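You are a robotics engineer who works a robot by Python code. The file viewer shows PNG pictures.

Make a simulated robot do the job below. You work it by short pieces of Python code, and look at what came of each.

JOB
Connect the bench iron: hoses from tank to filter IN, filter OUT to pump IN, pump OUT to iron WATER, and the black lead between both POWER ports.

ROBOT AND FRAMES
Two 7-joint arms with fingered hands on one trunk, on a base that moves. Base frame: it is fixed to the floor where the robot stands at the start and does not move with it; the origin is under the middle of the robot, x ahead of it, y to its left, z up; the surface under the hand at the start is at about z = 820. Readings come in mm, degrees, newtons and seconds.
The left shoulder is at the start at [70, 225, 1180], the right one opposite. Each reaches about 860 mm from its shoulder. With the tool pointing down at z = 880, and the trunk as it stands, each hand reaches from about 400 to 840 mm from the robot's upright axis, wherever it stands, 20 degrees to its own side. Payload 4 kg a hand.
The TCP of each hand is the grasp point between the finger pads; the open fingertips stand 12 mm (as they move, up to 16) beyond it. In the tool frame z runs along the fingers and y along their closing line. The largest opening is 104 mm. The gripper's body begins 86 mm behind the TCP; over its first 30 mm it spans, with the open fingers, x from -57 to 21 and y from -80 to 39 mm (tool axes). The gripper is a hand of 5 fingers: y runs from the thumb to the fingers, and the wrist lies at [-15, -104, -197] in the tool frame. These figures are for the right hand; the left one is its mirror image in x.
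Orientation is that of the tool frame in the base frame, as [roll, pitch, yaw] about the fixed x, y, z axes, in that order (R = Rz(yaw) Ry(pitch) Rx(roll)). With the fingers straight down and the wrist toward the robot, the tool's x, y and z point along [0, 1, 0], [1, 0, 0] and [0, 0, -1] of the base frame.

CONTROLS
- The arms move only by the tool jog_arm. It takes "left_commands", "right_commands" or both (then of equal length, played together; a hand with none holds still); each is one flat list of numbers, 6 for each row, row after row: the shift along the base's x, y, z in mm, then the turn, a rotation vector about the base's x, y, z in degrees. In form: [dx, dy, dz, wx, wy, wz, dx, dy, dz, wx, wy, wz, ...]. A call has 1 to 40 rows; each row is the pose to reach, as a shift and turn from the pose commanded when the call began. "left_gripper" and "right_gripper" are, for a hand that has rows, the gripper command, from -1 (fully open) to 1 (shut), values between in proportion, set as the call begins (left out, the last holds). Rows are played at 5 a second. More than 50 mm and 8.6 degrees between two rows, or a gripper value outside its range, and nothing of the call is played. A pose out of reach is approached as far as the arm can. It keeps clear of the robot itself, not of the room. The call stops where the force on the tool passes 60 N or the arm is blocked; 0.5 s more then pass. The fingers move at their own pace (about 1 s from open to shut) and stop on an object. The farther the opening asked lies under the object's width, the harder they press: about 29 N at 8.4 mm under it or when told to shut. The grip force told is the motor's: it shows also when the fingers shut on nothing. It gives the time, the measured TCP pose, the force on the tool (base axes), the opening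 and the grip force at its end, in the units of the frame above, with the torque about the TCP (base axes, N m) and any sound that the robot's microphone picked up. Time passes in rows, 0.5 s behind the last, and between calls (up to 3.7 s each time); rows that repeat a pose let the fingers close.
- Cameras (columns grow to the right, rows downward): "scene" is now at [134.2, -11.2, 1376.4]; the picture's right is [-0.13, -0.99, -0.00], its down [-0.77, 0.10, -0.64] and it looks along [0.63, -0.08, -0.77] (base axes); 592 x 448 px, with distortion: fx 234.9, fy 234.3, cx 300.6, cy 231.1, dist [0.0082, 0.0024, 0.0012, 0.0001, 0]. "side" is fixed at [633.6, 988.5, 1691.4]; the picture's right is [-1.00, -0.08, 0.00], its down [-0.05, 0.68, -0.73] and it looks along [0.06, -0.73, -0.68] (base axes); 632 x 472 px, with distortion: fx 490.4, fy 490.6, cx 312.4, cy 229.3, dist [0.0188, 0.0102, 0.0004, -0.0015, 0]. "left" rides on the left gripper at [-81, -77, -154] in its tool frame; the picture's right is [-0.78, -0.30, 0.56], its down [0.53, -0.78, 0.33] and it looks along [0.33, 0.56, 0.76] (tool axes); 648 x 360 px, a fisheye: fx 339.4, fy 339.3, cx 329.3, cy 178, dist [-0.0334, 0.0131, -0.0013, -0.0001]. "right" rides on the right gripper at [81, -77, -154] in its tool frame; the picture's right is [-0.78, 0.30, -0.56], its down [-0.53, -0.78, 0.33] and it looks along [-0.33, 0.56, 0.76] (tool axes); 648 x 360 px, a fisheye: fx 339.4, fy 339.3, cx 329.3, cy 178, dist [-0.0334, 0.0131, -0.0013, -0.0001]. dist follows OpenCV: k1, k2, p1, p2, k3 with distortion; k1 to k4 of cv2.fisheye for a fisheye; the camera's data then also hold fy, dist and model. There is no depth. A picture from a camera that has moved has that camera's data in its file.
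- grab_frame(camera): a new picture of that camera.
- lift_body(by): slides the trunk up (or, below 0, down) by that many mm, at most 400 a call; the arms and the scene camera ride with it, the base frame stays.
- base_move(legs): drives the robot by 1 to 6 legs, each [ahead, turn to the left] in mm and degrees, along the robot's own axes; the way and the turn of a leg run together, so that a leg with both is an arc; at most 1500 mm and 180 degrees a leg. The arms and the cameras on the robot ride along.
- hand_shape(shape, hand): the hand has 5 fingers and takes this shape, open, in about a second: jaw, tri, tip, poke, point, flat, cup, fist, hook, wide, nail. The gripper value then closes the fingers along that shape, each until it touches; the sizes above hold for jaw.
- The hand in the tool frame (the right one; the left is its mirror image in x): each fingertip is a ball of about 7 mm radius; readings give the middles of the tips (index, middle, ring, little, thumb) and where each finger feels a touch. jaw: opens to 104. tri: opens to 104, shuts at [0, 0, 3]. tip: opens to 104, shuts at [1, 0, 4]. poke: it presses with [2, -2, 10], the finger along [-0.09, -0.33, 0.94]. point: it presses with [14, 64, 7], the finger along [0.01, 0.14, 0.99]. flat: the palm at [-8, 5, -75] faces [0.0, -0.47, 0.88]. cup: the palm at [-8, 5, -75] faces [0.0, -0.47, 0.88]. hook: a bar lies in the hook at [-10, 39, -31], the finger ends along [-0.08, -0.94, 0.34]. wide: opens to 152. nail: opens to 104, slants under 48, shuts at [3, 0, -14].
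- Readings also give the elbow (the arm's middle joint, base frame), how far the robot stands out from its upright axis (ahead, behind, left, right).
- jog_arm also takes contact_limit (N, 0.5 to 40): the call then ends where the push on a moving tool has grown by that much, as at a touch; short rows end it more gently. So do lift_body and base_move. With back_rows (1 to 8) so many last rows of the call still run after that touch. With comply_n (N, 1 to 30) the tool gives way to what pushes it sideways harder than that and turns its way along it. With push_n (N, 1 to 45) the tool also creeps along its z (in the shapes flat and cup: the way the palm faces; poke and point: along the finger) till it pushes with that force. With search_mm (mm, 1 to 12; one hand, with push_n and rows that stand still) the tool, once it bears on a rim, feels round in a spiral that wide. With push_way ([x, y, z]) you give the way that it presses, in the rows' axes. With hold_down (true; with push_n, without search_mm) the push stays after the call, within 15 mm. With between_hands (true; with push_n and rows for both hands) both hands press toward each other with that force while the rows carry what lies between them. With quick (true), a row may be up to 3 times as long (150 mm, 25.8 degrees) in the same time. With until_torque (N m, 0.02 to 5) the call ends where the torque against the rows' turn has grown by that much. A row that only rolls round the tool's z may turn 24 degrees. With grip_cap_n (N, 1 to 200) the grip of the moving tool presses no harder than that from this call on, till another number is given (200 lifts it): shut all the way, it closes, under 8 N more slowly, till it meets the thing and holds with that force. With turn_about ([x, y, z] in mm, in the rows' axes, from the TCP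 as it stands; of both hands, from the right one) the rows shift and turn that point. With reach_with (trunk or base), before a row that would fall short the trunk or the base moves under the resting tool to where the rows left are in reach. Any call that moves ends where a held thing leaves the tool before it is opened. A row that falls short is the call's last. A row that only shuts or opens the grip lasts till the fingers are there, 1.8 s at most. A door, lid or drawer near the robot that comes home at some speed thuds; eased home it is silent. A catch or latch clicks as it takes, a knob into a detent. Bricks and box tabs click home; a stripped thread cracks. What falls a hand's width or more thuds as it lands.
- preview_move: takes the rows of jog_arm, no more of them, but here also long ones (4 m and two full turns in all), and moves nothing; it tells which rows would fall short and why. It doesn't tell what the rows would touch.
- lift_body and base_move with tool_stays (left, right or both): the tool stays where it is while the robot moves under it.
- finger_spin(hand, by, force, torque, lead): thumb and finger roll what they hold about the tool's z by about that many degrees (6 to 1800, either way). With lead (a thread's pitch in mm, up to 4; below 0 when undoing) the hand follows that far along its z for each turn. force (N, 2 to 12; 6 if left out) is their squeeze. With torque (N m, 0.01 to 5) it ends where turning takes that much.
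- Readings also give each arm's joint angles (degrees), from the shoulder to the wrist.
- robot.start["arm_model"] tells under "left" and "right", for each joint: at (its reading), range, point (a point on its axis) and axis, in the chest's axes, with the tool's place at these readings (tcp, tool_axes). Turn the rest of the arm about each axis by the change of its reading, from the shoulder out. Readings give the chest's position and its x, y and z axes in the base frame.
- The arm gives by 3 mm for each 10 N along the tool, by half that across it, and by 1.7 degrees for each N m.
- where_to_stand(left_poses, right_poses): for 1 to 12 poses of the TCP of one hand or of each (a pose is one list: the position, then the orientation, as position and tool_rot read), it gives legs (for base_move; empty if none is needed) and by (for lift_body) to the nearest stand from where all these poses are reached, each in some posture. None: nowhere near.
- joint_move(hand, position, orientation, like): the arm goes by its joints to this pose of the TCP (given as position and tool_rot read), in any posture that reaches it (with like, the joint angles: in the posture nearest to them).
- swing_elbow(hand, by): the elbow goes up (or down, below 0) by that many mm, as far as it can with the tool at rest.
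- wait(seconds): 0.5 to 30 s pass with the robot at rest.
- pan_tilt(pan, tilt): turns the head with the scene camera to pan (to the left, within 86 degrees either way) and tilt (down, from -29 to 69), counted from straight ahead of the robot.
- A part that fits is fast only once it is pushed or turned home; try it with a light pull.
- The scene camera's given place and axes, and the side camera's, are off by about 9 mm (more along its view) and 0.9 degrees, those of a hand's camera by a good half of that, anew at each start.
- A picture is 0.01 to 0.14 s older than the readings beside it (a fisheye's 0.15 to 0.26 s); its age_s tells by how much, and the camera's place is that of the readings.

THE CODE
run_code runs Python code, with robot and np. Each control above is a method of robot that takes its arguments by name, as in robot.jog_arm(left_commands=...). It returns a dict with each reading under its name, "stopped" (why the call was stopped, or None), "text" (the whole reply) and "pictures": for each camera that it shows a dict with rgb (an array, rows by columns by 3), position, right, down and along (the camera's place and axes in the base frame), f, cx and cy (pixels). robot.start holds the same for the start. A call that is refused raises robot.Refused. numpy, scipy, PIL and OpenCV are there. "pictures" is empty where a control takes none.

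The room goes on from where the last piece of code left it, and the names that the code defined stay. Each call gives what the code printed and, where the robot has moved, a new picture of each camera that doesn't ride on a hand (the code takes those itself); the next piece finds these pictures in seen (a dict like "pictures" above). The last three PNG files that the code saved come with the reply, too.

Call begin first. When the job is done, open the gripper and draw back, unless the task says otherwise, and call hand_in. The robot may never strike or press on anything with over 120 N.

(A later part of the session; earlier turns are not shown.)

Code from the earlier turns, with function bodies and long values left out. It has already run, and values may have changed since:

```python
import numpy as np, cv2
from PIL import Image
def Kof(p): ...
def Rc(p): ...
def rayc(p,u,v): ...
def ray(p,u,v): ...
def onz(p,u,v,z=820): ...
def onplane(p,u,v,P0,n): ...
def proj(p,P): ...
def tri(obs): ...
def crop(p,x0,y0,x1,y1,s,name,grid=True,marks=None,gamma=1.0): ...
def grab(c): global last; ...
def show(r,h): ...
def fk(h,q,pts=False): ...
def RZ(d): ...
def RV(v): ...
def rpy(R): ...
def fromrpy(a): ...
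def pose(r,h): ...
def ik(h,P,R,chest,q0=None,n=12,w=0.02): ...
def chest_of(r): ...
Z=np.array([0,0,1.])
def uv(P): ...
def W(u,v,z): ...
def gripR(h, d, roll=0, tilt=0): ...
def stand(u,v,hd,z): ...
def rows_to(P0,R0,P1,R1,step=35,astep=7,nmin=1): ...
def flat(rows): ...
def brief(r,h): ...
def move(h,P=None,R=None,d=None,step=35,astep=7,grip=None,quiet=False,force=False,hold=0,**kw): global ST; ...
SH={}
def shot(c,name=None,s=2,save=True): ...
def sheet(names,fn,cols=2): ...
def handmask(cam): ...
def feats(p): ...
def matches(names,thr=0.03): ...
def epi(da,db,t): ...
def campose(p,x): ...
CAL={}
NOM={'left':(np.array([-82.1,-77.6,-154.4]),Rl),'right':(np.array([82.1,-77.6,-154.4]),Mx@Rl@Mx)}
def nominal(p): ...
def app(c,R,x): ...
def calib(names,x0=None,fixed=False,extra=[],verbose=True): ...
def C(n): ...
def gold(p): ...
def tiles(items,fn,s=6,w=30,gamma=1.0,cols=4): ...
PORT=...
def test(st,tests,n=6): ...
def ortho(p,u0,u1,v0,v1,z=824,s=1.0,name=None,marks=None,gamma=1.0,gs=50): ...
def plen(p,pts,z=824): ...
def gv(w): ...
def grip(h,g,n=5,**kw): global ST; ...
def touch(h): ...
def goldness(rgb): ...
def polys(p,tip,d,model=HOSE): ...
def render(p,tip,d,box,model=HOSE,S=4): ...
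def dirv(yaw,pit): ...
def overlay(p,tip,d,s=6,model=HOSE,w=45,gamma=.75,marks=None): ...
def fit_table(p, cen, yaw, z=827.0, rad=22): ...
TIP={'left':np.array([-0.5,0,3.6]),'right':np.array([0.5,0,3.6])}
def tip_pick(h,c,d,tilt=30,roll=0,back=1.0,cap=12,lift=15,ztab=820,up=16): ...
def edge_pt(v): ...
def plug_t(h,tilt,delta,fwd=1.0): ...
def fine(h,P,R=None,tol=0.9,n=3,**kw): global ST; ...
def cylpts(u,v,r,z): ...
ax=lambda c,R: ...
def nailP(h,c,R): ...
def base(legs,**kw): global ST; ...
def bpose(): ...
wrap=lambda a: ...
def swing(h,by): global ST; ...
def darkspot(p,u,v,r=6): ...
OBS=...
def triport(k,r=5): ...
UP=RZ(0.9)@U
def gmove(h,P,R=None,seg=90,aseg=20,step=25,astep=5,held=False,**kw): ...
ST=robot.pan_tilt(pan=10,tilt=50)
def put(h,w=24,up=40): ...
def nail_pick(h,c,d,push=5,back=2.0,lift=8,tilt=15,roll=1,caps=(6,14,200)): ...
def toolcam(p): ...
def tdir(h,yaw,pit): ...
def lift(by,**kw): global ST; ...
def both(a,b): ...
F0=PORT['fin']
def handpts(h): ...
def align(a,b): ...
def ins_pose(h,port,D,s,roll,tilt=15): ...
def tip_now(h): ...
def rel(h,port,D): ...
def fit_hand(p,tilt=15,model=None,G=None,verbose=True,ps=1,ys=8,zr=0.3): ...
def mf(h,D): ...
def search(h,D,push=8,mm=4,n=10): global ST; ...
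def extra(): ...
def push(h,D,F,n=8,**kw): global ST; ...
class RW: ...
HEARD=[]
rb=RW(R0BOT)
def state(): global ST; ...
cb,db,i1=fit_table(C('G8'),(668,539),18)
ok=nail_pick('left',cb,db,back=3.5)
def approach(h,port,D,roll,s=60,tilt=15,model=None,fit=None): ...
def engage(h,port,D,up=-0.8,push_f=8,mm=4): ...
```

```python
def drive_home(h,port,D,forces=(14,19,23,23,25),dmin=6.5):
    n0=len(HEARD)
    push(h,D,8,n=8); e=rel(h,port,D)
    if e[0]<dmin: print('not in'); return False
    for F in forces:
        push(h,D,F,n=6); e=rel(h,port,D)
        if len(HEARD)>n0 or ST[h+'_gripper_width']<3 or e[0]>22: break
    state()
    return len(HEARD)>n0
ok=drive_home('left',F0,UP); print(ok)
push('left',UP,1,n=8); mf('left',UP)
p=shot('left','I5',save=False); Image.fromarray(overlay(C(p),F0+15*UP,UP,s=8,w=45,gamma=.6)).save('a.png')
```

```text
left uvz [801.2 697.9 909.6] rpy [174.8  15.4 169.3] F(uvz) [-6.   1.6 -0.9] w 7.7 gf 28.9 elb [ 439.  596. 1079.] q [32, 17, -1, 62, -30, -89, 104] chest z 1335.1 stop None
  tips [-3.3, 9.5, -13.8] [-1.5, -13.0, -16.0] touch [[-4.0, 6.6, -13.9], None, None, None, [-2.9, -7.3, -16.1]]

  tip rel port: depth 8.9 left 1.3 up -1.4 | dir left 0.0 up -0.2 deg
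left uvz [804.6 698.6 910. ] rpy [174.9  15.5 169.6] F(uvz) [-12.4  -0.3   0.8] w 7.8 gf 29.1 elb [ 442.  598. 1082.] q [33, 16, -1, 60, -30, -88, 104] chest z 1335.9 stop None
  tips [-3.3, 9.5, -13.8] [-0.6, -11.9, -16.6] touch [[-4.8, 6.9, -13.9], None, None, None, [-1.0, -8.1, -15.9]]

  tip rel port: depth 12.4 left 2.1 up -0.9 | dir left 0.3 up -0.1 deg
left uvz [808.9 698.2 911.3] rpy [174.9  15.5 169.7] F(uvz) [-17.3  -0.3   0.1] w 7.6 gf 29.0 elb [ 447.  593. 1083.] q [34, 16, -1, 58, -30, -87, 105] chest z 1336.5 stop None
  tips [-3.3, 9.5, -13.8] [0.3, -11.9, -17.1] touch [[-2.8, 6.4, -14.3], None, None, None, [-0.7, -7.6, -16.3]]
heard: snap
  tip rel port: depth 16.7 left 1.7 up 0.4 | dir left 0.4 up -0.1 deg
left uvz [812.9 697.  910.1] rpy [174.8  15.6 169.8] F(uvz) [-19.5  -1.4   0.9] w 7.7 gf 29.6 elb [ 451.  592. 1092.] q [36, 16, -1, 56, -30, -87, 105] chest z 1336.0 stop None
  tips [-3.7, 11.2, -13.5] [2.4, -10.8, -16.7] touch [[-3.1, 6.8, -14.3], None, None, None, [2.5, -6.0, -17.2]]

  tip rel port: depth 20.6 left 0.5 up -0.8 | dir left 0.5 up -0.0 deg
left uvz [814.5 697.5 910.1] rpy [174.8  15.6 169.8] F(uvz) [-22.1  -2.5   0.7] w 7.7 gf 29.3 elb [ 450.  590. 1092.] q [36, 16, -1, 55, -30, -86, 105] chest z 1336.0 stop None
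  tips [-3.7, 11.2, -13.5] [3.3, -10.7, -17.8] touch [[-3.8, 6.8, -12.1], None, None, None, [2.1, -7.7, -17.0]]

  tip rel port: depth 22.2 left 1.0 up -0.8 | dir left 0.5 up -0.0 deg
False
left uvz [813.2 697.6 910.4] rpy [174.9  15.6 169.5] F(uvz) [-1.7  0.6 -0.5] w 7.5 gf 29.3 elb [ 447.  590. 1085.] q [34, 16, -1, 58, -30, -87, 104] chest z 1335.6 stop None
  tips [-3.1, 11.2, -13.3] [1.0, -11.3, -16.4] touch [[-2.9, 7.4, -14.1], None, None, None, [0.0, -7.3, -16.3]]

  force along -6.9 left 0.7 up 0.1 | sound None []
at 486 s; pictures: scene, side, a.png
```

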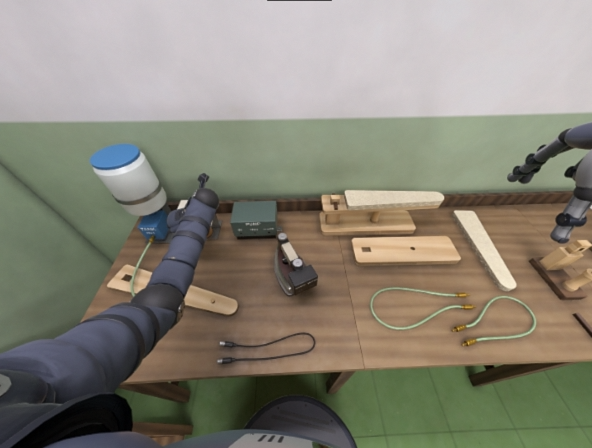

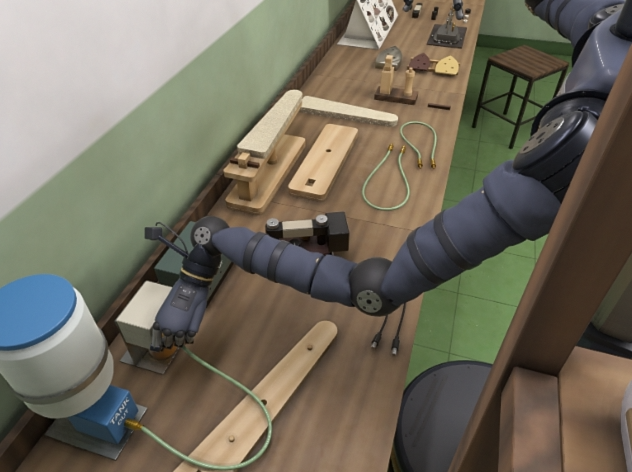

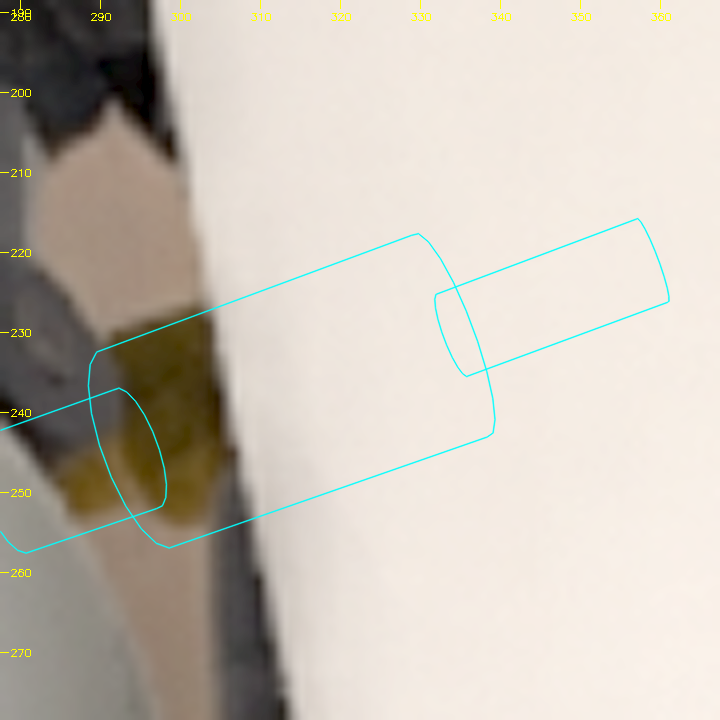

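```python
robot=rb
def release(h,port,D,side=0,w=26):
    move(h,d=-D*6,step=1,contact_limit=6,hold=2); rel(h,port,D); state(); mf(h,D)
    move(h,d=D*1.0,step=1,hold=1,quiet=True)
    grip(h,gv(w),n=5)
    move(h,d=-D*10+Z*16,step=4,contact_limit=6)
    move(h,d=-D*50+Z*30,step=12)
    p=shot(h,'I9',save=False)
    Image.fromarray(overlay(C(p),port+15*D,D,s=8,w=50,gamma=.7)).save('a.png')
release('left',F0,UP)
```

```text
left uvz [812.9 697.7 910.6] rpy [174.9  15.5 169.4] F(uvz) [ 2.9  0.  -0.1] w 7.0 gf 29.1 elb [ 444.  594. 1086.] q [34, 16, -1, 59, -30, -88, 104] chest z 1335.3 stop stopped in row 6 (left hand): the force on the tool changed by as much as was asked; the commanded pose now lies on the row's line, as far along as the tool got
  tip rel port: depth 20.6 left 1.0 up -0.3 | dir left 0.1 up -0.1 deg
  force along 2.8 left 0.4 up -0.8 | sound None []
left uvz [812.8 698.  910.6] rpy [174.9  15.5 169.4] F(uvz) [-1.2 -0.3  2.1] w 26.1 gf 0.0 elb [ 448.  593. 1086.] q [34, 16, -1, 59, -30, -87, 104] chest z 1335.3 stop None
  tips [[-2.3, 21.3, -12.7], [8.8, -3.7, -46.8]] [-1.4, -20.7, -14.4] touch [None, [10.2, 2.7, -22.7], None, None, None]
left uvz [801.9 697.5 925.5] rpy [174.9  15.5 169.4] F(uvz) [-0.   0.8  0.8] w 26.1 gf 0.2 elb [ 436.  597. 1080.] q [32, 17, 0, 65, -30, -91, 102] chest z 1335.2 stop None
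left uvz [751.9 696.4 956.5] rpy [174.9  15.7 169.3] F(uvz) [ 1.  -0.   0.6] w 26.1 gf 0.0 elb [ 398.  611. 1053.] q [24, 17, 2, 84, -29, -100, 97] chest z 1335.2 stop None
at 494 s; pictures: scene, side, a.png
```

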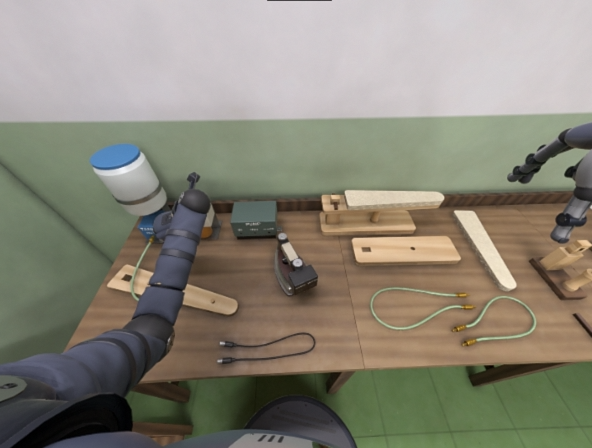

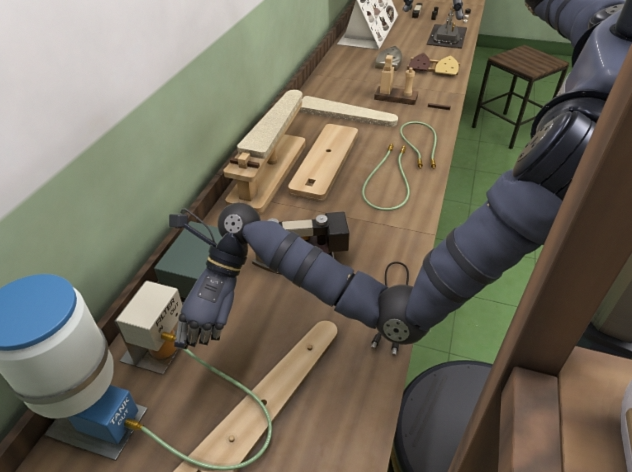

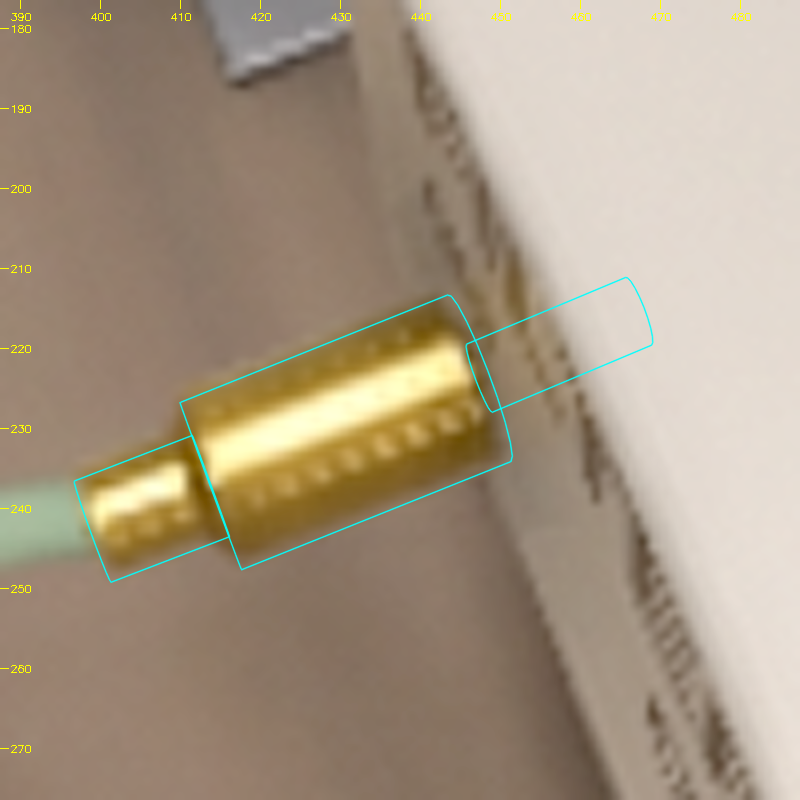

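```python
robot=rb
gmove('left',W(740,600,980),gripR('left',dirv(-20,0),0,35))
views=[('Q1',W(755,540,930),gripR('left',dirv(-30,0),0,55)),('Q2',W(750,500,890),gripR('left',dirv(-50,0),-10,55)),('Q3',W(760,520,900),gripR('left',dirv(-35,0),-30,50))]
for n,P,R in views:
    gmove('left',P,R,step=20,astep=5); shot('left',n,save=False)
sheet([v[0] for v in views],'a.png')
```

```text
left uvz [740.7 600.9 980.4] rpy [-179.7   34.7  145.6] F(uvz) [ 0.9 -0.6 -1.1] w 26.1 gf 0.1 elb [ 310.  628. 1023.] q [6, 17, 1, 109, -18, -81, 94] chest z 1336.0 stop None
left uvz [753.3 537.8 929.5] rpy [180.   55.1 135.4] F(uvz) [0.2 0.6 0.6] w 26.1 gf 0.2 elb [ 254.  607. 1014.] q [-3, 12, 0, 100, -25, -43, 109] chest z 1336.0 stop None
left uvz [750.1 500.2 890.4] rpy [-162.8   53.6  129.6] F(uvz) [-0.1 -0.3 -0.7] w 26.1 gf 0.1 elb [ 289.  692. 1044.] q [0, 29, -12, 92, 8, -33, 100] chest z 1336.0 stop None
left uvz [759.8 518.5 899.8] rpy [-137.9   41.3  161.3] F(uvz) [-0.2 -0.1  0.2] w 26.1 gf 0.1 elb [ 318.  691. 1052.] q [6, 30, -9, 92, 22, -53, 108] chest z 1335.7 stop None
at 504 s; pictures: scene, side, a.png
```

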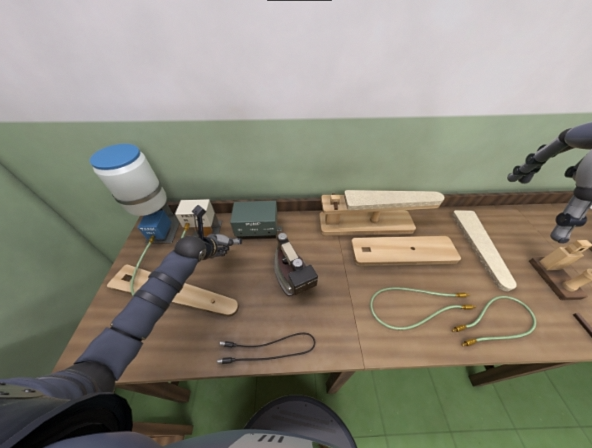

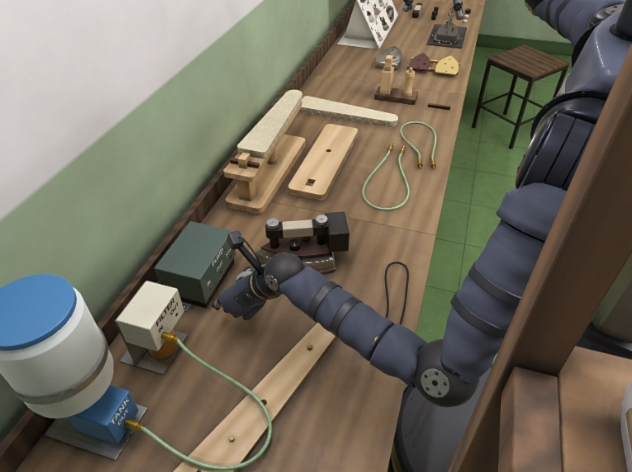

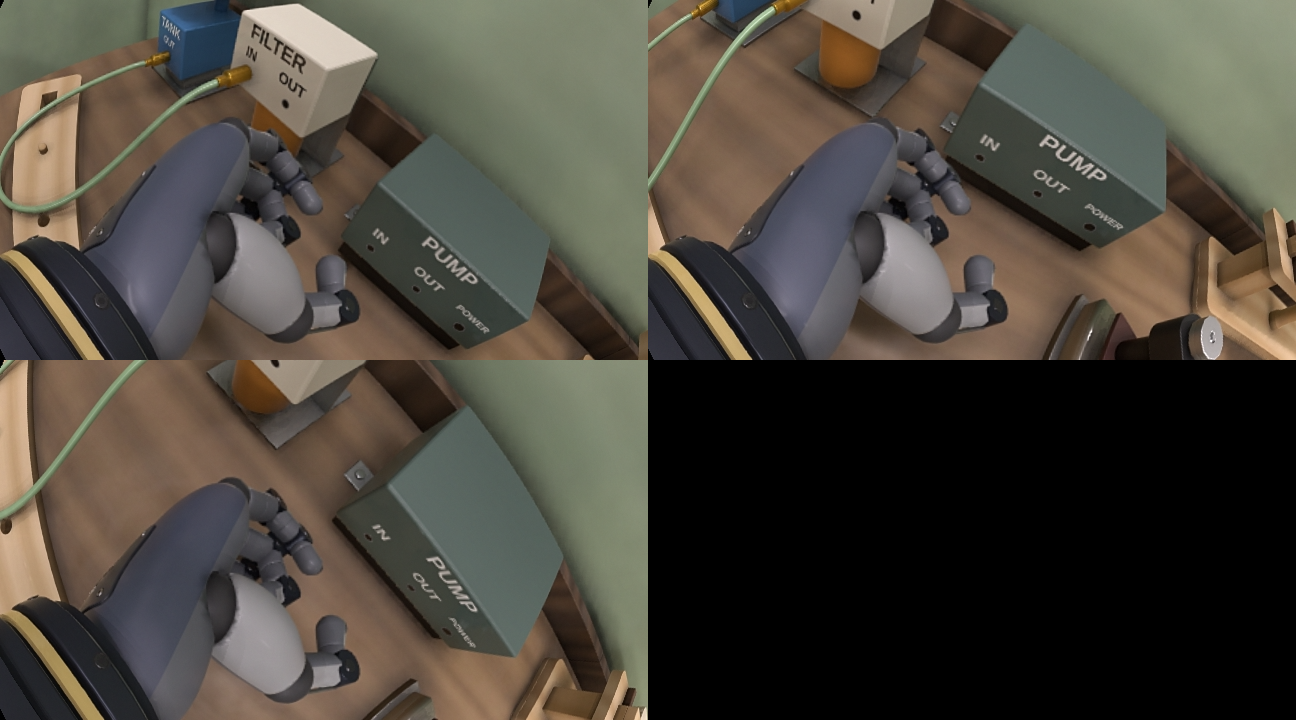

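```python
robot=rb
calib(['P2','P3','Q1','Q2','Q3'],fixed=True)
OBS.update(pin=[('P2',378,298),('P3',427.5,353.5),('Q1',370.5,248),('Q2',332,158),('Q3',370,178)],pout=[('P2',396.5,344),('Q1',416.5,289),('Q2',389.5,194),('Q3',410,228)],ppow=[('Q1',459,327),('Q2',441.5,227),('Q3',446.5,272)])
for k in ['pin','pout','ppow']: PORT[k]=triport(k,4)
tiles([(n,PORT[k]) for k in ['pin','pout','ppow'] for n,u,v in OBS[k]],'a.png',w=15,s=8,cols=4,gamma=.6)
print('iron nose',[uv(x) if len(x)==3 else x for x in tri([(C('Q2'),434,295),(C('Q3'),414,320)])])
print('front knob',[uv(x) if len(x)==3 else x for x in tri([(C('Q2'),564,338),(C('L1'),234,19)])])
print('pump top corner',uv(onplane(C('Q2'),331,85,PORT['pin'],UP)),uv(onplane(C('Q2'),517,210,PORT['pin'],UP)))
```

```text
n 593 x [-1.72, -2.37, -2.35, -0.34, 0.34, 0.09] med 0.24 sd [0.1, 0.1, 0.1, 0.01, 0.01, 0.01] view rms [0.28, 0.18, 0.4, 0.03, 0.05, 0.05]
pin [821.  521.6 866.4] [0.1 0.2 0.1 0.1 0.1]
pout [821.8 469.8 866.4] [0.2 0.1 0.  0.2]
ppow [823.1 417.6 866. ] [0.2 0.3 0.1]
iron nose [array([785.8, 384.3, 828.1]), array([1.1, 1.1])]
front knob [array([732.7, 361.3, 950.4]), array([1.7, 1.7])]
pump top corner [820.6 547.5 925.2] [823.  393.4 927.7]
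at 504 s; pictures: a.png
```

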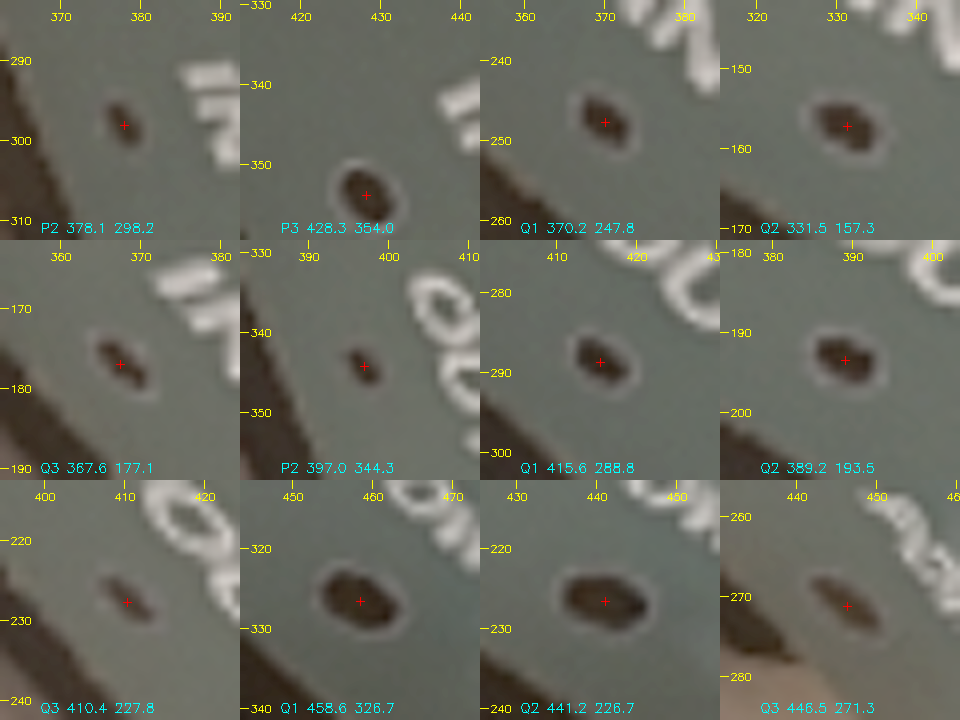

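```python
robot=rb
def RF(a,l,z):
    x,y,hd=ST['robot x, y, heading']; return np.array([x,y,0])+RZ(hd)@np.array([a,l,0.])+[0,0,z]
gmove('left',W(690,560,1020),gripR('left',dirv(-40,0),0,35))
gmove('left',W(640,520,1080),gripR('left',dirv(-60,0),0,35))
swing('left',-30)
brief(ST,'right')
ST=robot.hand_shape(shape='tip',hand='right')
lift(-90)
gmove('right',W(450,-110,1000),gripR('right',dirv(90,0),0,0),grip=gv(26))
shot('right','R1')
```

```text
elbow near shelf [ 303.8  728.7 1067. ]
left uvz [727.6 540.  962.2] rpy [-160.4   40.8  142.1] F(uvz) [ 0.2 -0.6 -0.3] w 26.1 gf 0.1 elb [ 287.  672. 1040.] q [1, 25, 0, 110, 9, -68, 95] chest z 1336.1 stop None
left uvz [ 687.8  562.  1017.8] rpy [179.9  35.  125.3] F(uvz) [-0.  -0.3  0. ] w 26.1 gf 0.1 elb [ 278.  708. 1053.] q [-3, 31, -2, 124, 1, -79, 90] chest z 1336.2 stop None
left uvz [ 639.4  520.5 1079.9] rpy [179.9  35.  105.2] F(uvz) [0.1 0.  0.4] w 26.1 gf 0.0 elb [ 281.  753. 1082.] q [-5, 40, 3, 137, 22, -80, 80] chest z 1335.1 stop None
  elbow near shelf [ 281.3  752.7 1081.9]
left uvz [ 639.7  520.2 1079.9] rpy [-179.8   35.1  105.3] F(uvz) [0.7 0.1 0.1] w 26.1 gf 0.1 elb [ 275.  714. 1052.] q [-4, 31, 7, 137, 21, -83, 71] chest z 1334.6 stop None
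left uvz [ 639.7  520.3 1079.7] rpy [-179.8   35.1  105.3] F(uvz) [0.1 0.2 0.7] w 26.1 gf 0.1 elb [ 271.  642. 1024.] q [-1, 17, 13, 137, 17, -88, 57] chest z 1334.7 stop None
right uvz [ 486.4  -12.8 1316. ] rpy [180.    0.   62.8] F(uvz) [ 0.6  0.5 -0.1] w 102.0 gf 0.0 elb [ 253. -204. 1312.] q [77, 59, -34, 127, -103, 112, -126] chest z 1334.7 stop None
chest z 1246.4 stop None w 26.1 103.4
right uvz [ 452.2 -110.1  999.4] rpy [179.9   0.1  75.1] F(uvz) [ 0.2 -0.1  1.8] w 25.6 gf 0.1 elb [  61. -213. 1274.] q [39, 97, -52, 128, -113, 43, -148] chest z 1245.8 stop None
at 517 s; pictures: scene, side, R1.png
```

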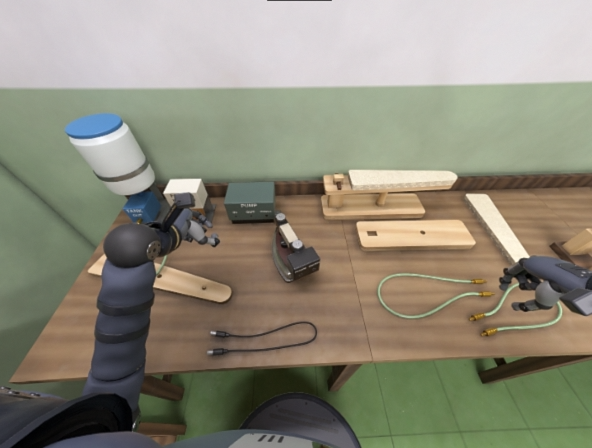

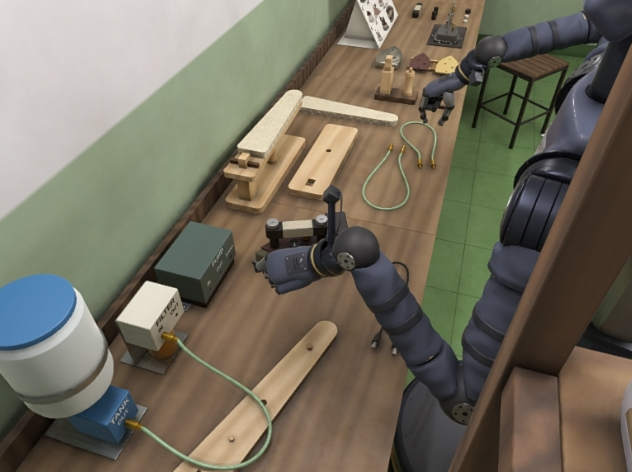

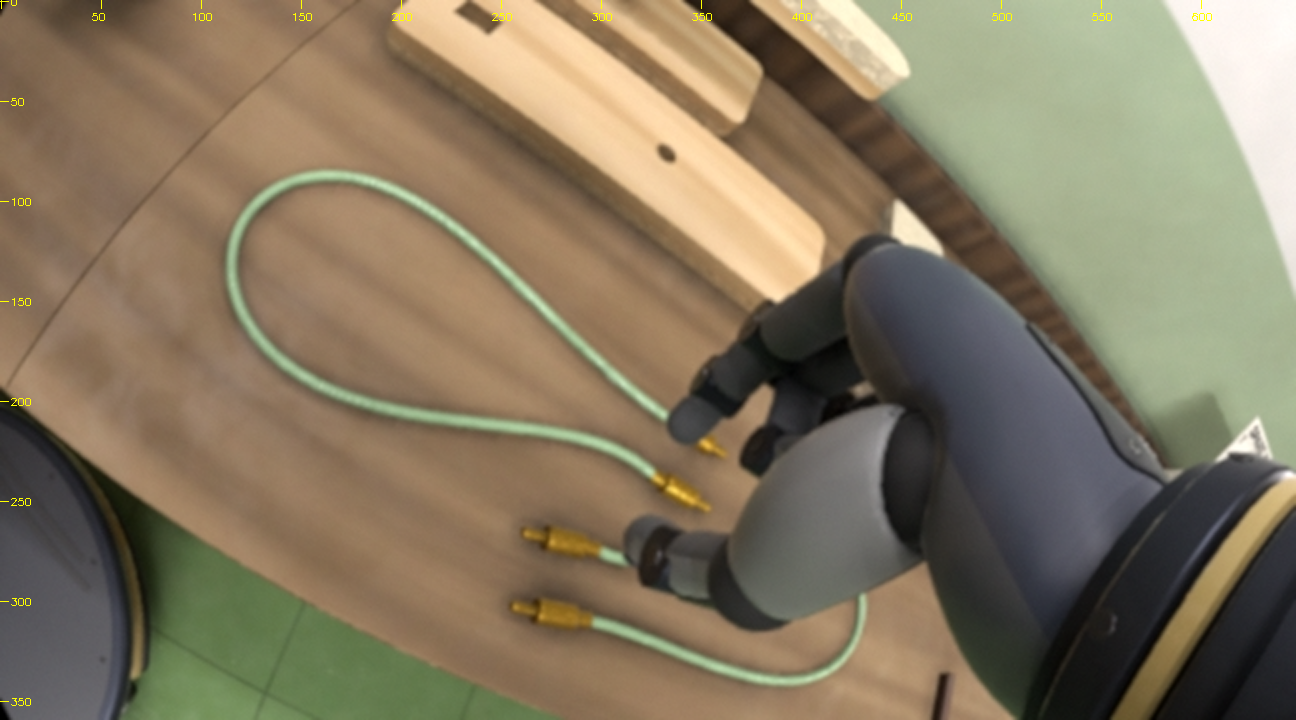

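```python
robot=rb
gmove('right',W(420,-130,1060))
P,R=pose(ST,'right'); q=np.array(ST['right_joint angles']); like=[q[0],q[1]-15,q[2],q[3],q[4]+180,-q[5],q[6]+180]
ST=robot.joint_move(hand='right',position=[float(x) for x in P],orientation=[float(x) for x in rpy(R)],like=[float(x) for x in like]); brief(ST,'right')
views=[('R2',W(470,-200,960),gripR('right',dirv(90,0),0,0)),('R3',W(480,-190,930),gripR('right',dirv(130,0),0,0)),('R4',W(500,-220,950),gripR('right',dirv(100,0),-25,0)),('R5',W(500,-200,930),gripR('right',dirv(60,0),0,25)),('R6',W(460,-220,920),gripR('right',dirv(90,0),15,15)),('R7',W(440,-180,880),gripR('right',dirv(100,0),0,0))]
for n,P,R in views:
    gmove('right',P,R,aseg=45); shot('right',n,save=False)
sheet([v[0] for v in views],'a.png')
```

```text
right uvz [ 419.9 -128.5 1061.3] rpy [179.8   0.2  75.7] F(uvz) [0.3 0.7 0.8] w 25.6 gf 0.0 elb [  15. -192. 1326.] q [43, 110, -49, 130, -94, 41, -161] chest z 1245.7 stop None
right uvz [ 418.9 -128.7 1062.3] rpy [179.7   0.3  75.9] F(uvz) [ 0.4 -0.2  0.5] w 25.6 gf 0.0 elb [  14. -190. 1320.] q [45, 109, -51, 130, 86, -42, 18] chest z 1246.0 stop None
right uvz [ 470.4 -199.7  958.9] rpy [-179.7   -0.2   75.4] F(uvz) [ 0.4 -0.7 -0.8] w 25.6 gf 0.1 elb [  76. -218. 1254.] q [38, 94, -57, 109, 82, -35, 8] chest z 1246.0 stop None
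right uvz [ 481.  -191.4  929.3] rpy [-179.8    0.2  115.5] F(uvz) [ 0.6 -0.5  0.3] w 25.6 gf 0.1 elb [ 115. -222. 1208.] q [39, 82, -54, 91, 116, -53, -60] chest z 1246.0 stop None
right uvz [ 499.6 -219.2  951.4] rpy [154.8  -0.2  85.5] F(uvz) [-0.5 -0.   0.1] w 25.6 gf 0.1 elb [  32. -168. 1090.] q [-22, 60, 22, 99, 101, -38, -44] chest z 1244.1 stop None
right uvz [ 499.7 -201.1  931.1] rpy [-179.9  -25.1   45.4] F(uvz) [-0.5  0.1 -0.4] w 25.6 gf 0.1 elb [  56. -196. 1150.] q [-20, 72, 9, 103, 73, -39, 34] chest z 1246.1 stop None
right uvz [ 459.5 -220.1  919.1] rpy [-164.3  -14.5   71.4] F(uvz) [0.5 0.1 0.5] w 25.6 gf 0.0 elb [ 106. -210. 1149.] q [10, 72, -12, 88, 90, -68, -8] chest z 1246.1 stop None
right uvz [ 441.  -176.4  879.3] rpy [179.7   0.3  85.4] F(uvz) [ 0.4 -0.4 -0.3] w 25.6 gf 0.0 elb [  46. -203. 1178.] q [-33, 77, 10, 107, 79, -34, -12] chest z 1247.4 stop None
at 541 s; pictures: scene, side, a.png
```

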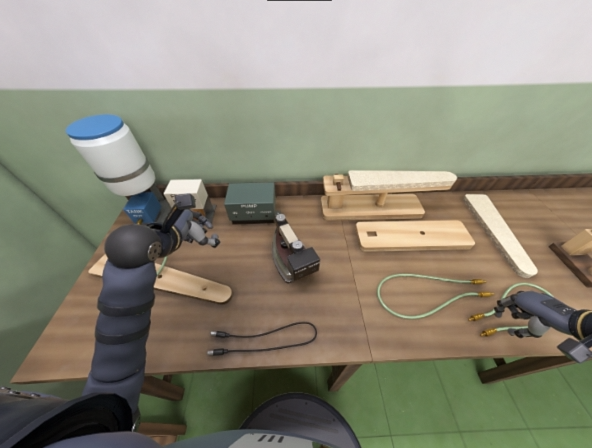

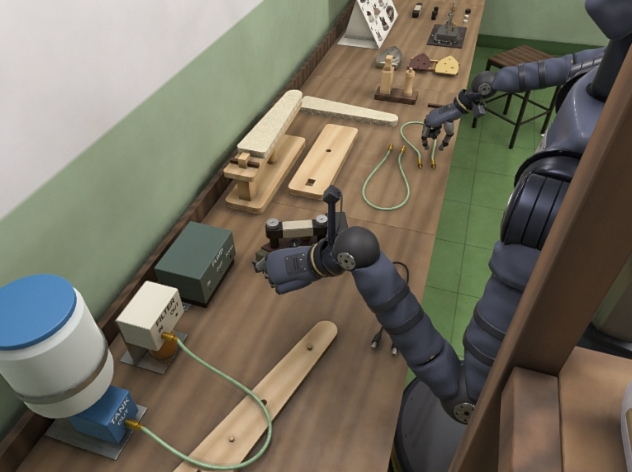

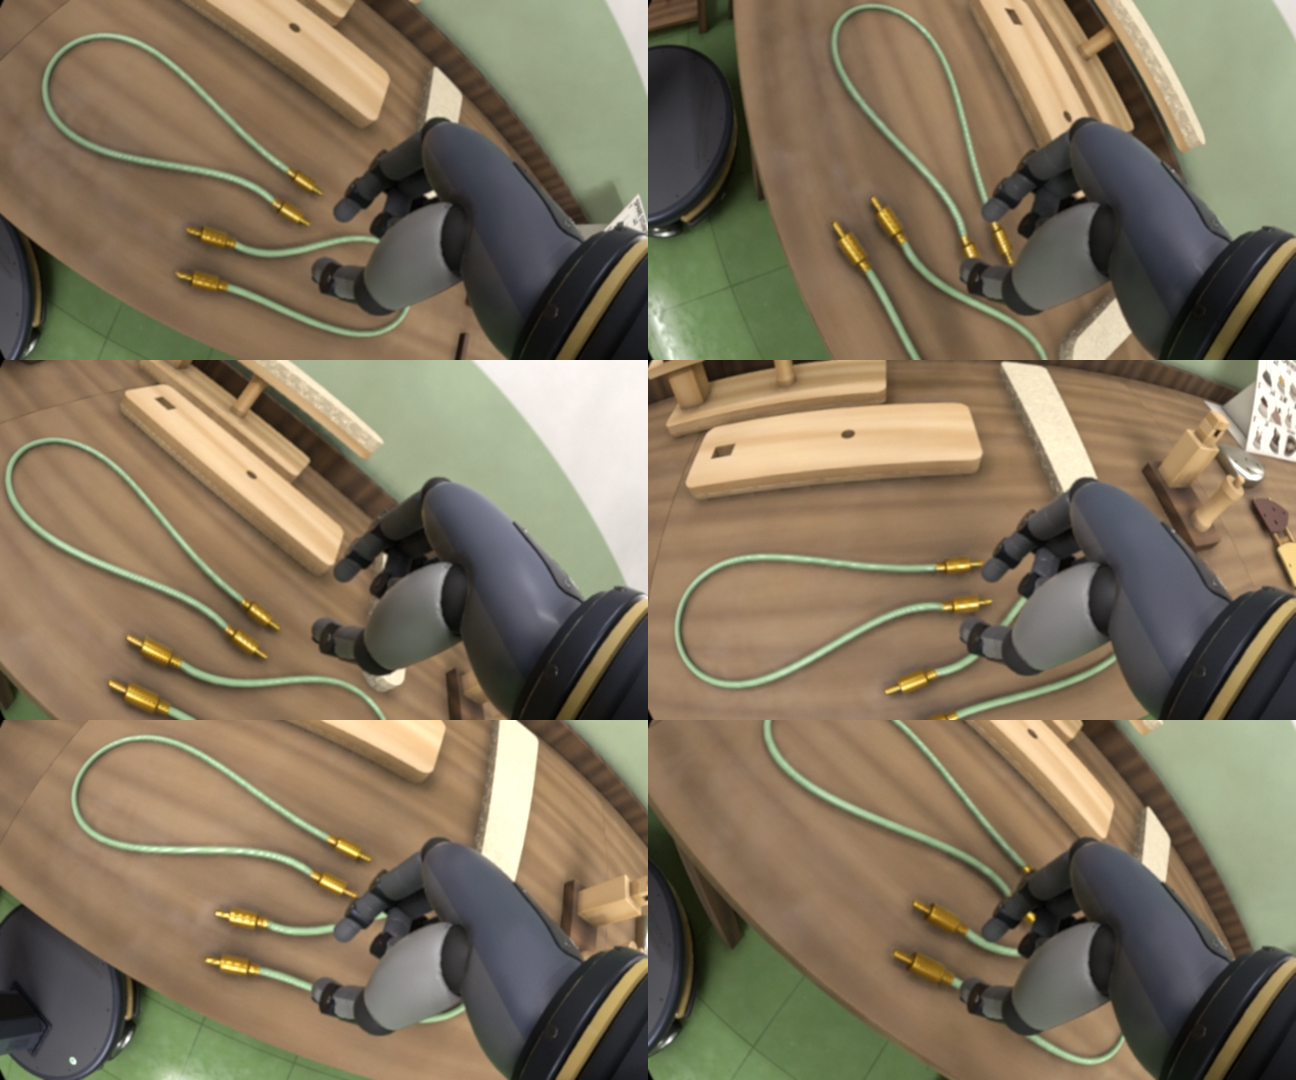

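```python
robot=rb
RN=['R1','R2','R3','R4','R5','R6','R7']
for n in RN[:3]:
    p=SH[n]; P,R=pose(p['st'],'right'); print(n,R.T@(p['position']-P), np.round(R.T@Rc(p)[:,2],3).tolist(), np.round(R.T@Rc(p)[:,0],3).tolist(),np.round(NOM['right'][1][:,[2,0]].T,3).tolist())
CAL.update(calib(RN))
Image.fromarray(np.hstack([ortho(C(n),400,590,-250,-120,z=827,s=4,gs=10) for n in ['R2','R4','R6']])).save('a.png')
for n in RN:
    print(n,end=' '); fit_table(C(n),(460,-153),100)
```

```text
R1 [  80.9  -77.4 -156.2] [-0.333, 0.556, 0.762] [-0.775, 0.298, -0.557] [[-0.334, 0.556, 0.761], [-0.776, 0.296, -0.557]]
R2 [  80.6  -76.  -155.7] [-0.335, 0.555, 0.761] [-0.775, 0.297, -0.558] [[-0.334, 0.556, 0.761], [-0.776, 0.296, -0.557]]
R3 [  81.6  -77.  -155.7] [-0.334, 0.555, 0.762] [-0.777, 0.296, -0.556] [[-0.334, 0.556, 0.761], [-0.776, 0.296, -0.557]]
n 480 x [-2.44, 1.88, -5.4, 0.19, -0.55, -0.31] med 0.37 sd [0.81, 0.77, 1.47, 0.12, 0.12, 0.15] view rms [0.21, 0.19, 0.25, 0.02, 0.02, 0.03]
R1 plug centre [ 472.6 -153.9  827. ] yaw 105.0
R2 plug centre [ 472.3 -154.9  827. ] yaw 104.8
R3 plug centre [ 472.3 -154.7  827. ] yaw 104.6
R4 plug centre [ 472.7 -154.7  827. ] yaw 104.5
R5 plug centre [ 472.  -154.9  827. ] yaw 104.4
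R6 plug centre [ 472.6 -155.4  827. ] yaw 104.1
R7 plug centre [ 473.  -154.8  827. ] yaw 104.7
at 541 s; pictures: a.png
```

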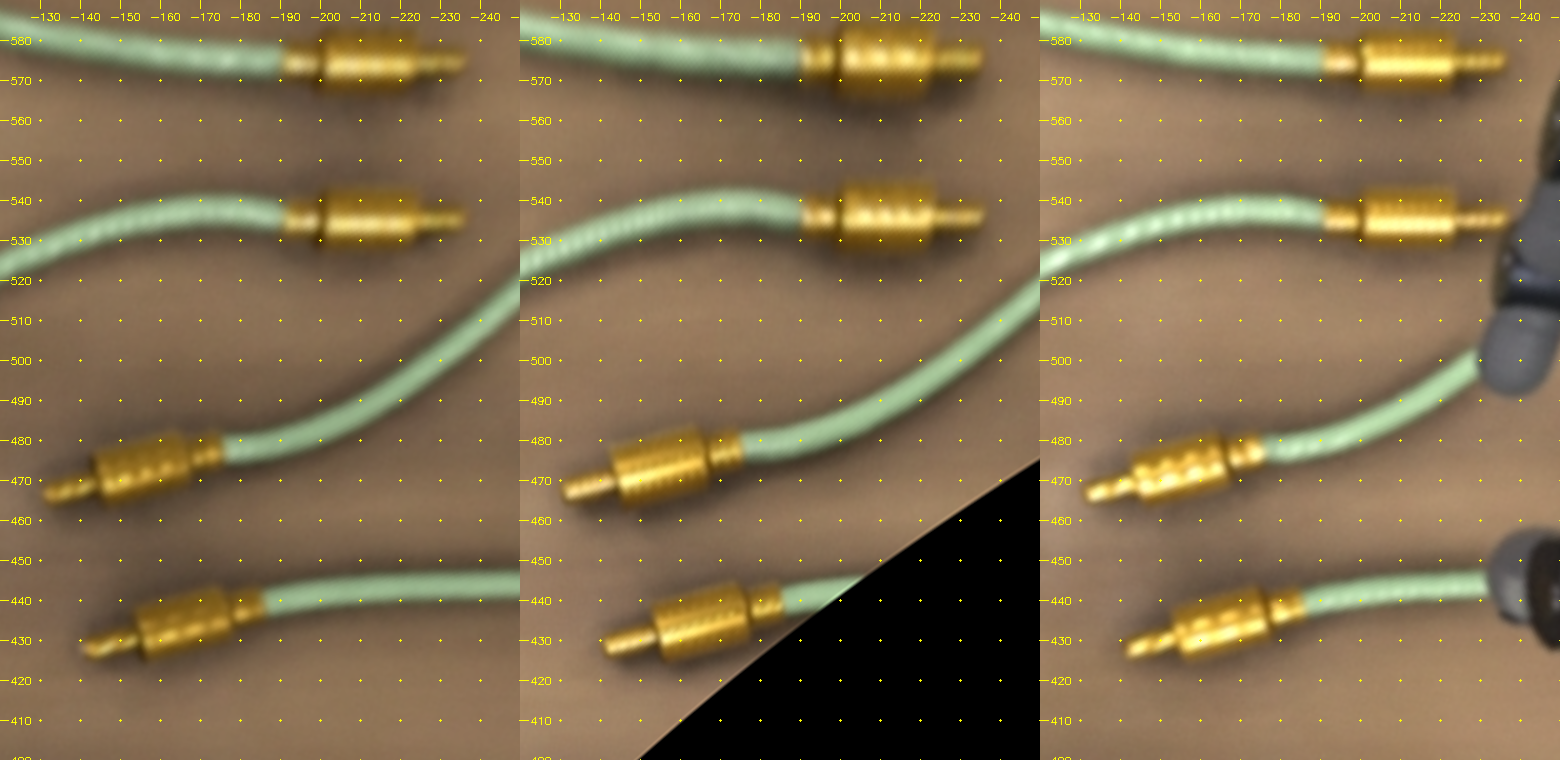

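```python
robot=rb
def spread(h,c,d,w=76):
    Rg=gripR(h,d); P=c-Rg@TIP[h]
    move(h,P+[0,0,18],Rg,hold=1,step=20,grip=gv(26)); fine(h,P+[0,0,18],Rg,tol=1.3)
    move(h,d=[0,0,-22],step=3,contact_limit=2.5); touch(h)
    move(h,d=[0,0,1.5],step=2,quiet=True)
    for ww in (40,54,66,w): ST_=grip(h,gv(ww),n=3)
    grip(h,gv(30),n=4)
    move(h,d=[0,0,45])
cb,db,i1=fit_table(C('R7'),(434,-165),104)
spread('right',cb,db)
ST=robot.hand_shape(shape='nail',hand='right')
move('right',cb+[0,0,40]-18*db,gripR('right',db,0,15),grip=gv(24),hold=4)
p=shot('right','G8',save=False); cb,db,i1=fit_table(C('G8'),uv(cb)[:2],104)
ortho(C(p),390,560,-250,-100,z=827,s=4,gs=10,name='a.png'); Image.fromarray(i1).save('b.png')
```

```text
plug centre [ 434.5 -165.2  827. ] yaw 104.6
right uvz [ 434.  -167.3  848.4] rpy [-179.8   -0.4   90.1] F(uvz) [-0.9  1.3 -0.2] w 25.6 gf 0.0 elb [  52. -202. 1166.] q [-26, 76, 0, 104, 84, -33, -21] chest z 1247.3 stop None
  fine 1 err [ 0.9  0.3 -0.5]
right uvz [ 435.4 -165.8  832.5] rpy [179.8   0.2  89.5] F(uvz) [ 0.5 -0.2  0.1] w 26.5 gf 0.1 elb [  53. -201. 1151.] q [-23, 73, -4, 103, 80, -32, -21] chest z 1247.2 stop stopped in row 8 (right hand): the force on the tool changed by as much as was asked; the commanded pose now lies on the row's line, as far along as the tool got
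  tips [-0.3, 20.1, 4.6] [0.5, -21.0, 3.5] touch [[2.9, 21.9, 11.9], None, None, None, None]
right uvz [ 434.  -164.8  832.3] rpy [179.8   0.2  89.5] F(uvz) [ 0.2 -0.5  0. ] w 39.7 gf 0.1 elb [  51. -199. 1153.] q [-23, 74, -3, 104, 80, -32, -20] chest z 1247.3 stop None
  tips [[0.4, 27.1, 4.1], [-9.1, -4.1, -47.0]] [-0.1, -28.1, 2.7] touch None
right uvz [ 434.  -164.8  832.2] rpy [179.8   0.2  89.5] F(uvz) [-0.4 -0.2 -0.5] w 52.8 gf 0.0 elb [  51. -199. 1153.] q [-23, 74, -3, 104, 80, -32, -20] chest z 1247.3 stop None
  tips [[-0.1, 33.5, 3.8], [-9.1, -4.1, -47.0]] [-0.2, -35.1, 3.3] touch None
right uvz [ 433.9 -164.7  832.2] rpy [179.8   0.2  89.5] F(uvz) [ 0.  -0.1  0.7] w 64.5 gf 0.0 elb [  51. -199. 1153.] q [-23, 74, -3, 104, 80, -32, -20] chest z 1247.3 stop None
  tips [[0.1, 40.1, 4.3], [-9.1, -4.1, -47.0]] [0.1, -41.7, 3.5] touch None
right uvz [ 434.  -164.8  832.3] rpy [179.8   0.2  89.5] F(uvz) [-0.1 -0.7 -0.3] w 74.7 gf 0.0 elb [  51. -199. 1153.] q [-23, 74, -3, 104, 80, -32, -20] chest z 1247.3 stop None
  tips [[-0.5, 44.0, 4.2], [-9.1, -4.1, -47.0]] [0.0, -45.0, 3.0] touch None
right uvz [ 434.  -164.8  832.2] rpy [179.8   0.2  89.5] F(uvz) [0.2 0.1 0.2] w 29.3 gf 0.1 elb [  51. -199. 1153.] q [-23, 74, -3, 104, 80, -32, -20] chest z 1247.3 stop None
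  tips [[1.5, 21.9, 3.6], [-9.1, -4.1, -47.0]] [-0.3, -22.6, 2.6] touch None
right uvz [ 434.6 -165.8  878.6] rpy [179.8   0.2  89.5] F(uvz) [0.1 0.4 0.6] w 29.3 gf 0.0 elb [  45. -204. 1189.] q [-37, 78, 13, 109, 83, -34, -17] chest z 1247.3 stop None
right uvz [ 438.7 -182.6  868.3] rpy [-179.7  -15.1   90. ] F(uvz) [-0.7 -0.1  0.4] w 26.1 gf 2.4 elb [  67. -202. 1150.] q [-13, 73, -4, 91, 108, -49, -38] chest z 1247.3 stop None
plug centre [ 433.2 -164.6  827. ] yaw 104.2
at 556 s; pictures: scene, side, a.png, b.png
```

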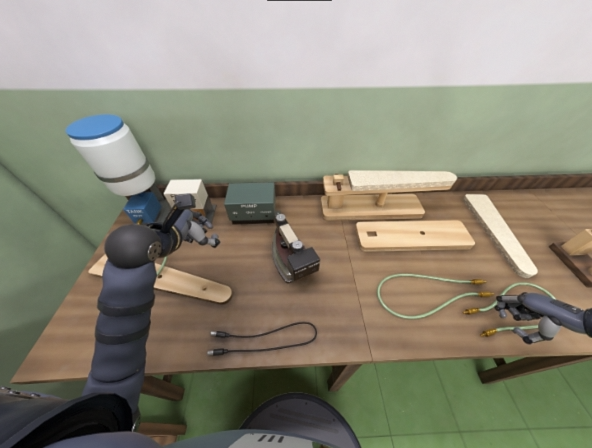

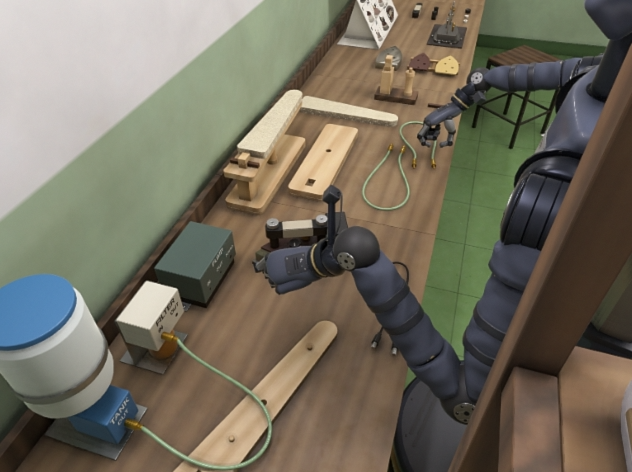

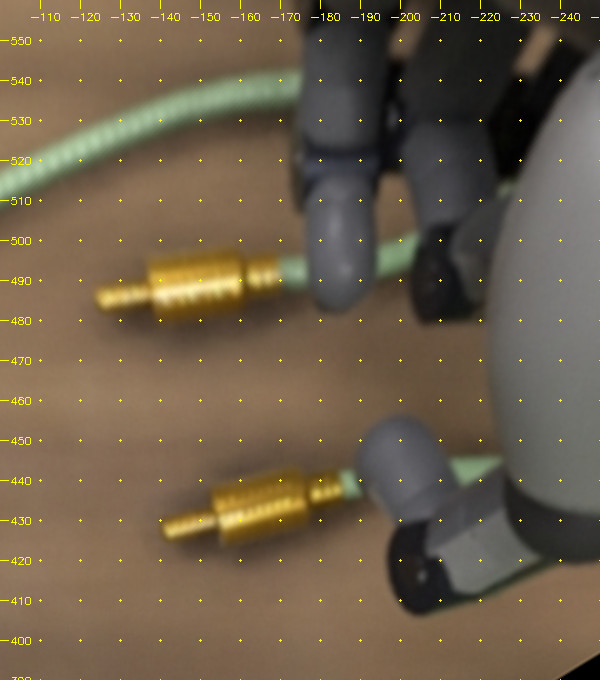

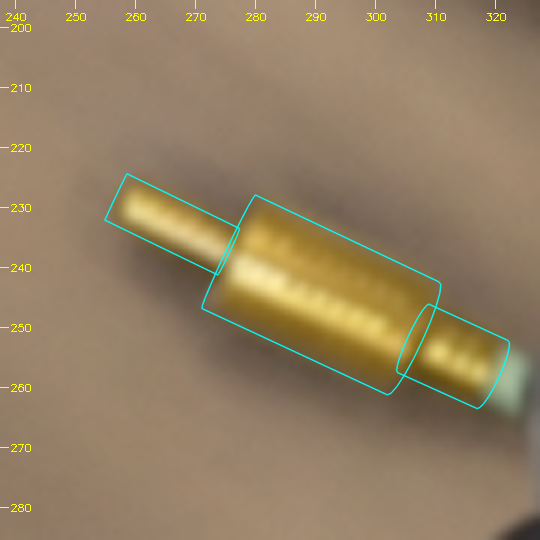

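```python
robot=rb
ok=nail_pick('right',cb,db,back=3.5); print(ok)
if ok: Image.fromarray(fit_hand(SH['G7'])).save('b.png')
```

```text
right uvz [ 434.9 -166.8  825.6] rpy [178.7 -15.2  89.9] F(uvz) [-0.1  0.2  0.7] w 23.8 gf 0.0 elb [  65. -192. 1122.] q [-13, 68, -7, 90, 105, -46, -40] chest z 1247.3 stop None
  fine 0 err [ 0.2 -0.1 -0.7]
right uvz [ 433.  -166.4  813.9] rpy [178.9 -15.2  89.9] F(uvz) [ 0.9 -0.4 -0.2] w 23.8 gf 0.0 elb [  65. -183. 1111.] q [-12, 66, -8, 88, 105, -46, -42] chest z 1247.2 stop stopped in row 5 (right hand): the force on the tool changed by as much as was asked; the commanded pose now lies on the row's line, as far along as the tool got
  tips [1.9, 19.3, -13.4] [2.9, -20.0, -15.2] touch [None, None, None, None, [-2.4, -21.8, -6.9]]
  ball centres at [ 432.4 -167.7  828.6]
right uvz [ 433.8 -167.   812.7] rpy [178.7 -15.1  89.9] F(uvz) [-1.6 -0.   5.6] w 10.5 gf 6.4 elb [  66. -189. 1111.] q [-12, 66, -8, 88, 105, -46, -42] chest z 1247.3 stop None
  tips [[2.8, 11.2, -13.9], [-9.6, -2.6, -57.5]] [3.2, -14.1, -15.7] touch [[3.0, 6.9, -14.0], None, None, None, [1.0, -11.1, -12.7]]
right uvz [ 433.7 -167.3  812.6] rpy [178.9 -15.1  89.9] F(uvz) [-1.8 -1.3  5.2] w 9.4 gf 13.8 elb [  66. -189. 1111.] q [-12, 66, -8, 88, 105, -46, -42] chest z 1247.3 stop None
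  tips [[3.9, 10.8, -13.4], [-8.8, -2.6, -58.5]] [3.9, -13.5, -15.6] touch [[4.2, 6.8, -14.0], None, None, None, [2.5, -9.9, -14.0]]
right uvz [ 433.9 -167.1  812.4] rpy [178.7 -15.1  89.9] F(uvz) [-1.5 -0.4  4.6] w 8.5 gf 29.3 elb [  66. -189. 1111.] q [-12, 66, -8, 88, 105, -46, -42] chest z 1247.3 stop None
  tips [[3.2, 10.3, -13.6], [-8.8, -2.6, -58.5]] [3.9, -13.5, -15.6] touch [[2.9, 6.7, -13.8], None, None, None, [1.7, -8.6, -14.8]]
right uvz [ 434.5 -165.6  818.1] rpy [178.7 -15.2  89.9] F(uvz) [ 0.5 -0.1 -0.5] w 8.0 gf 29.2 elb [  67. -185. 1111.] q [-12, 67, -8, 89, 105, -46, -41] chest z 1247.2 stop None
  tips [3.2, 10.3, -13.6] [3.9, -13.5, -15.6] touch [[3.0, 5.1, -14.6], None, None, None, [3.0, -8.2, -15.6]]
True
  in hand: centre [  6.   -2.1 -14.2] rel pinch [ 2.4 -0.5  0.4] yaw -2.5 pitch 15.0 tip [30.2 -3.1 -7.7] gf 29.1
at 566 s; pictures: scene, side, a.png, b.png
```

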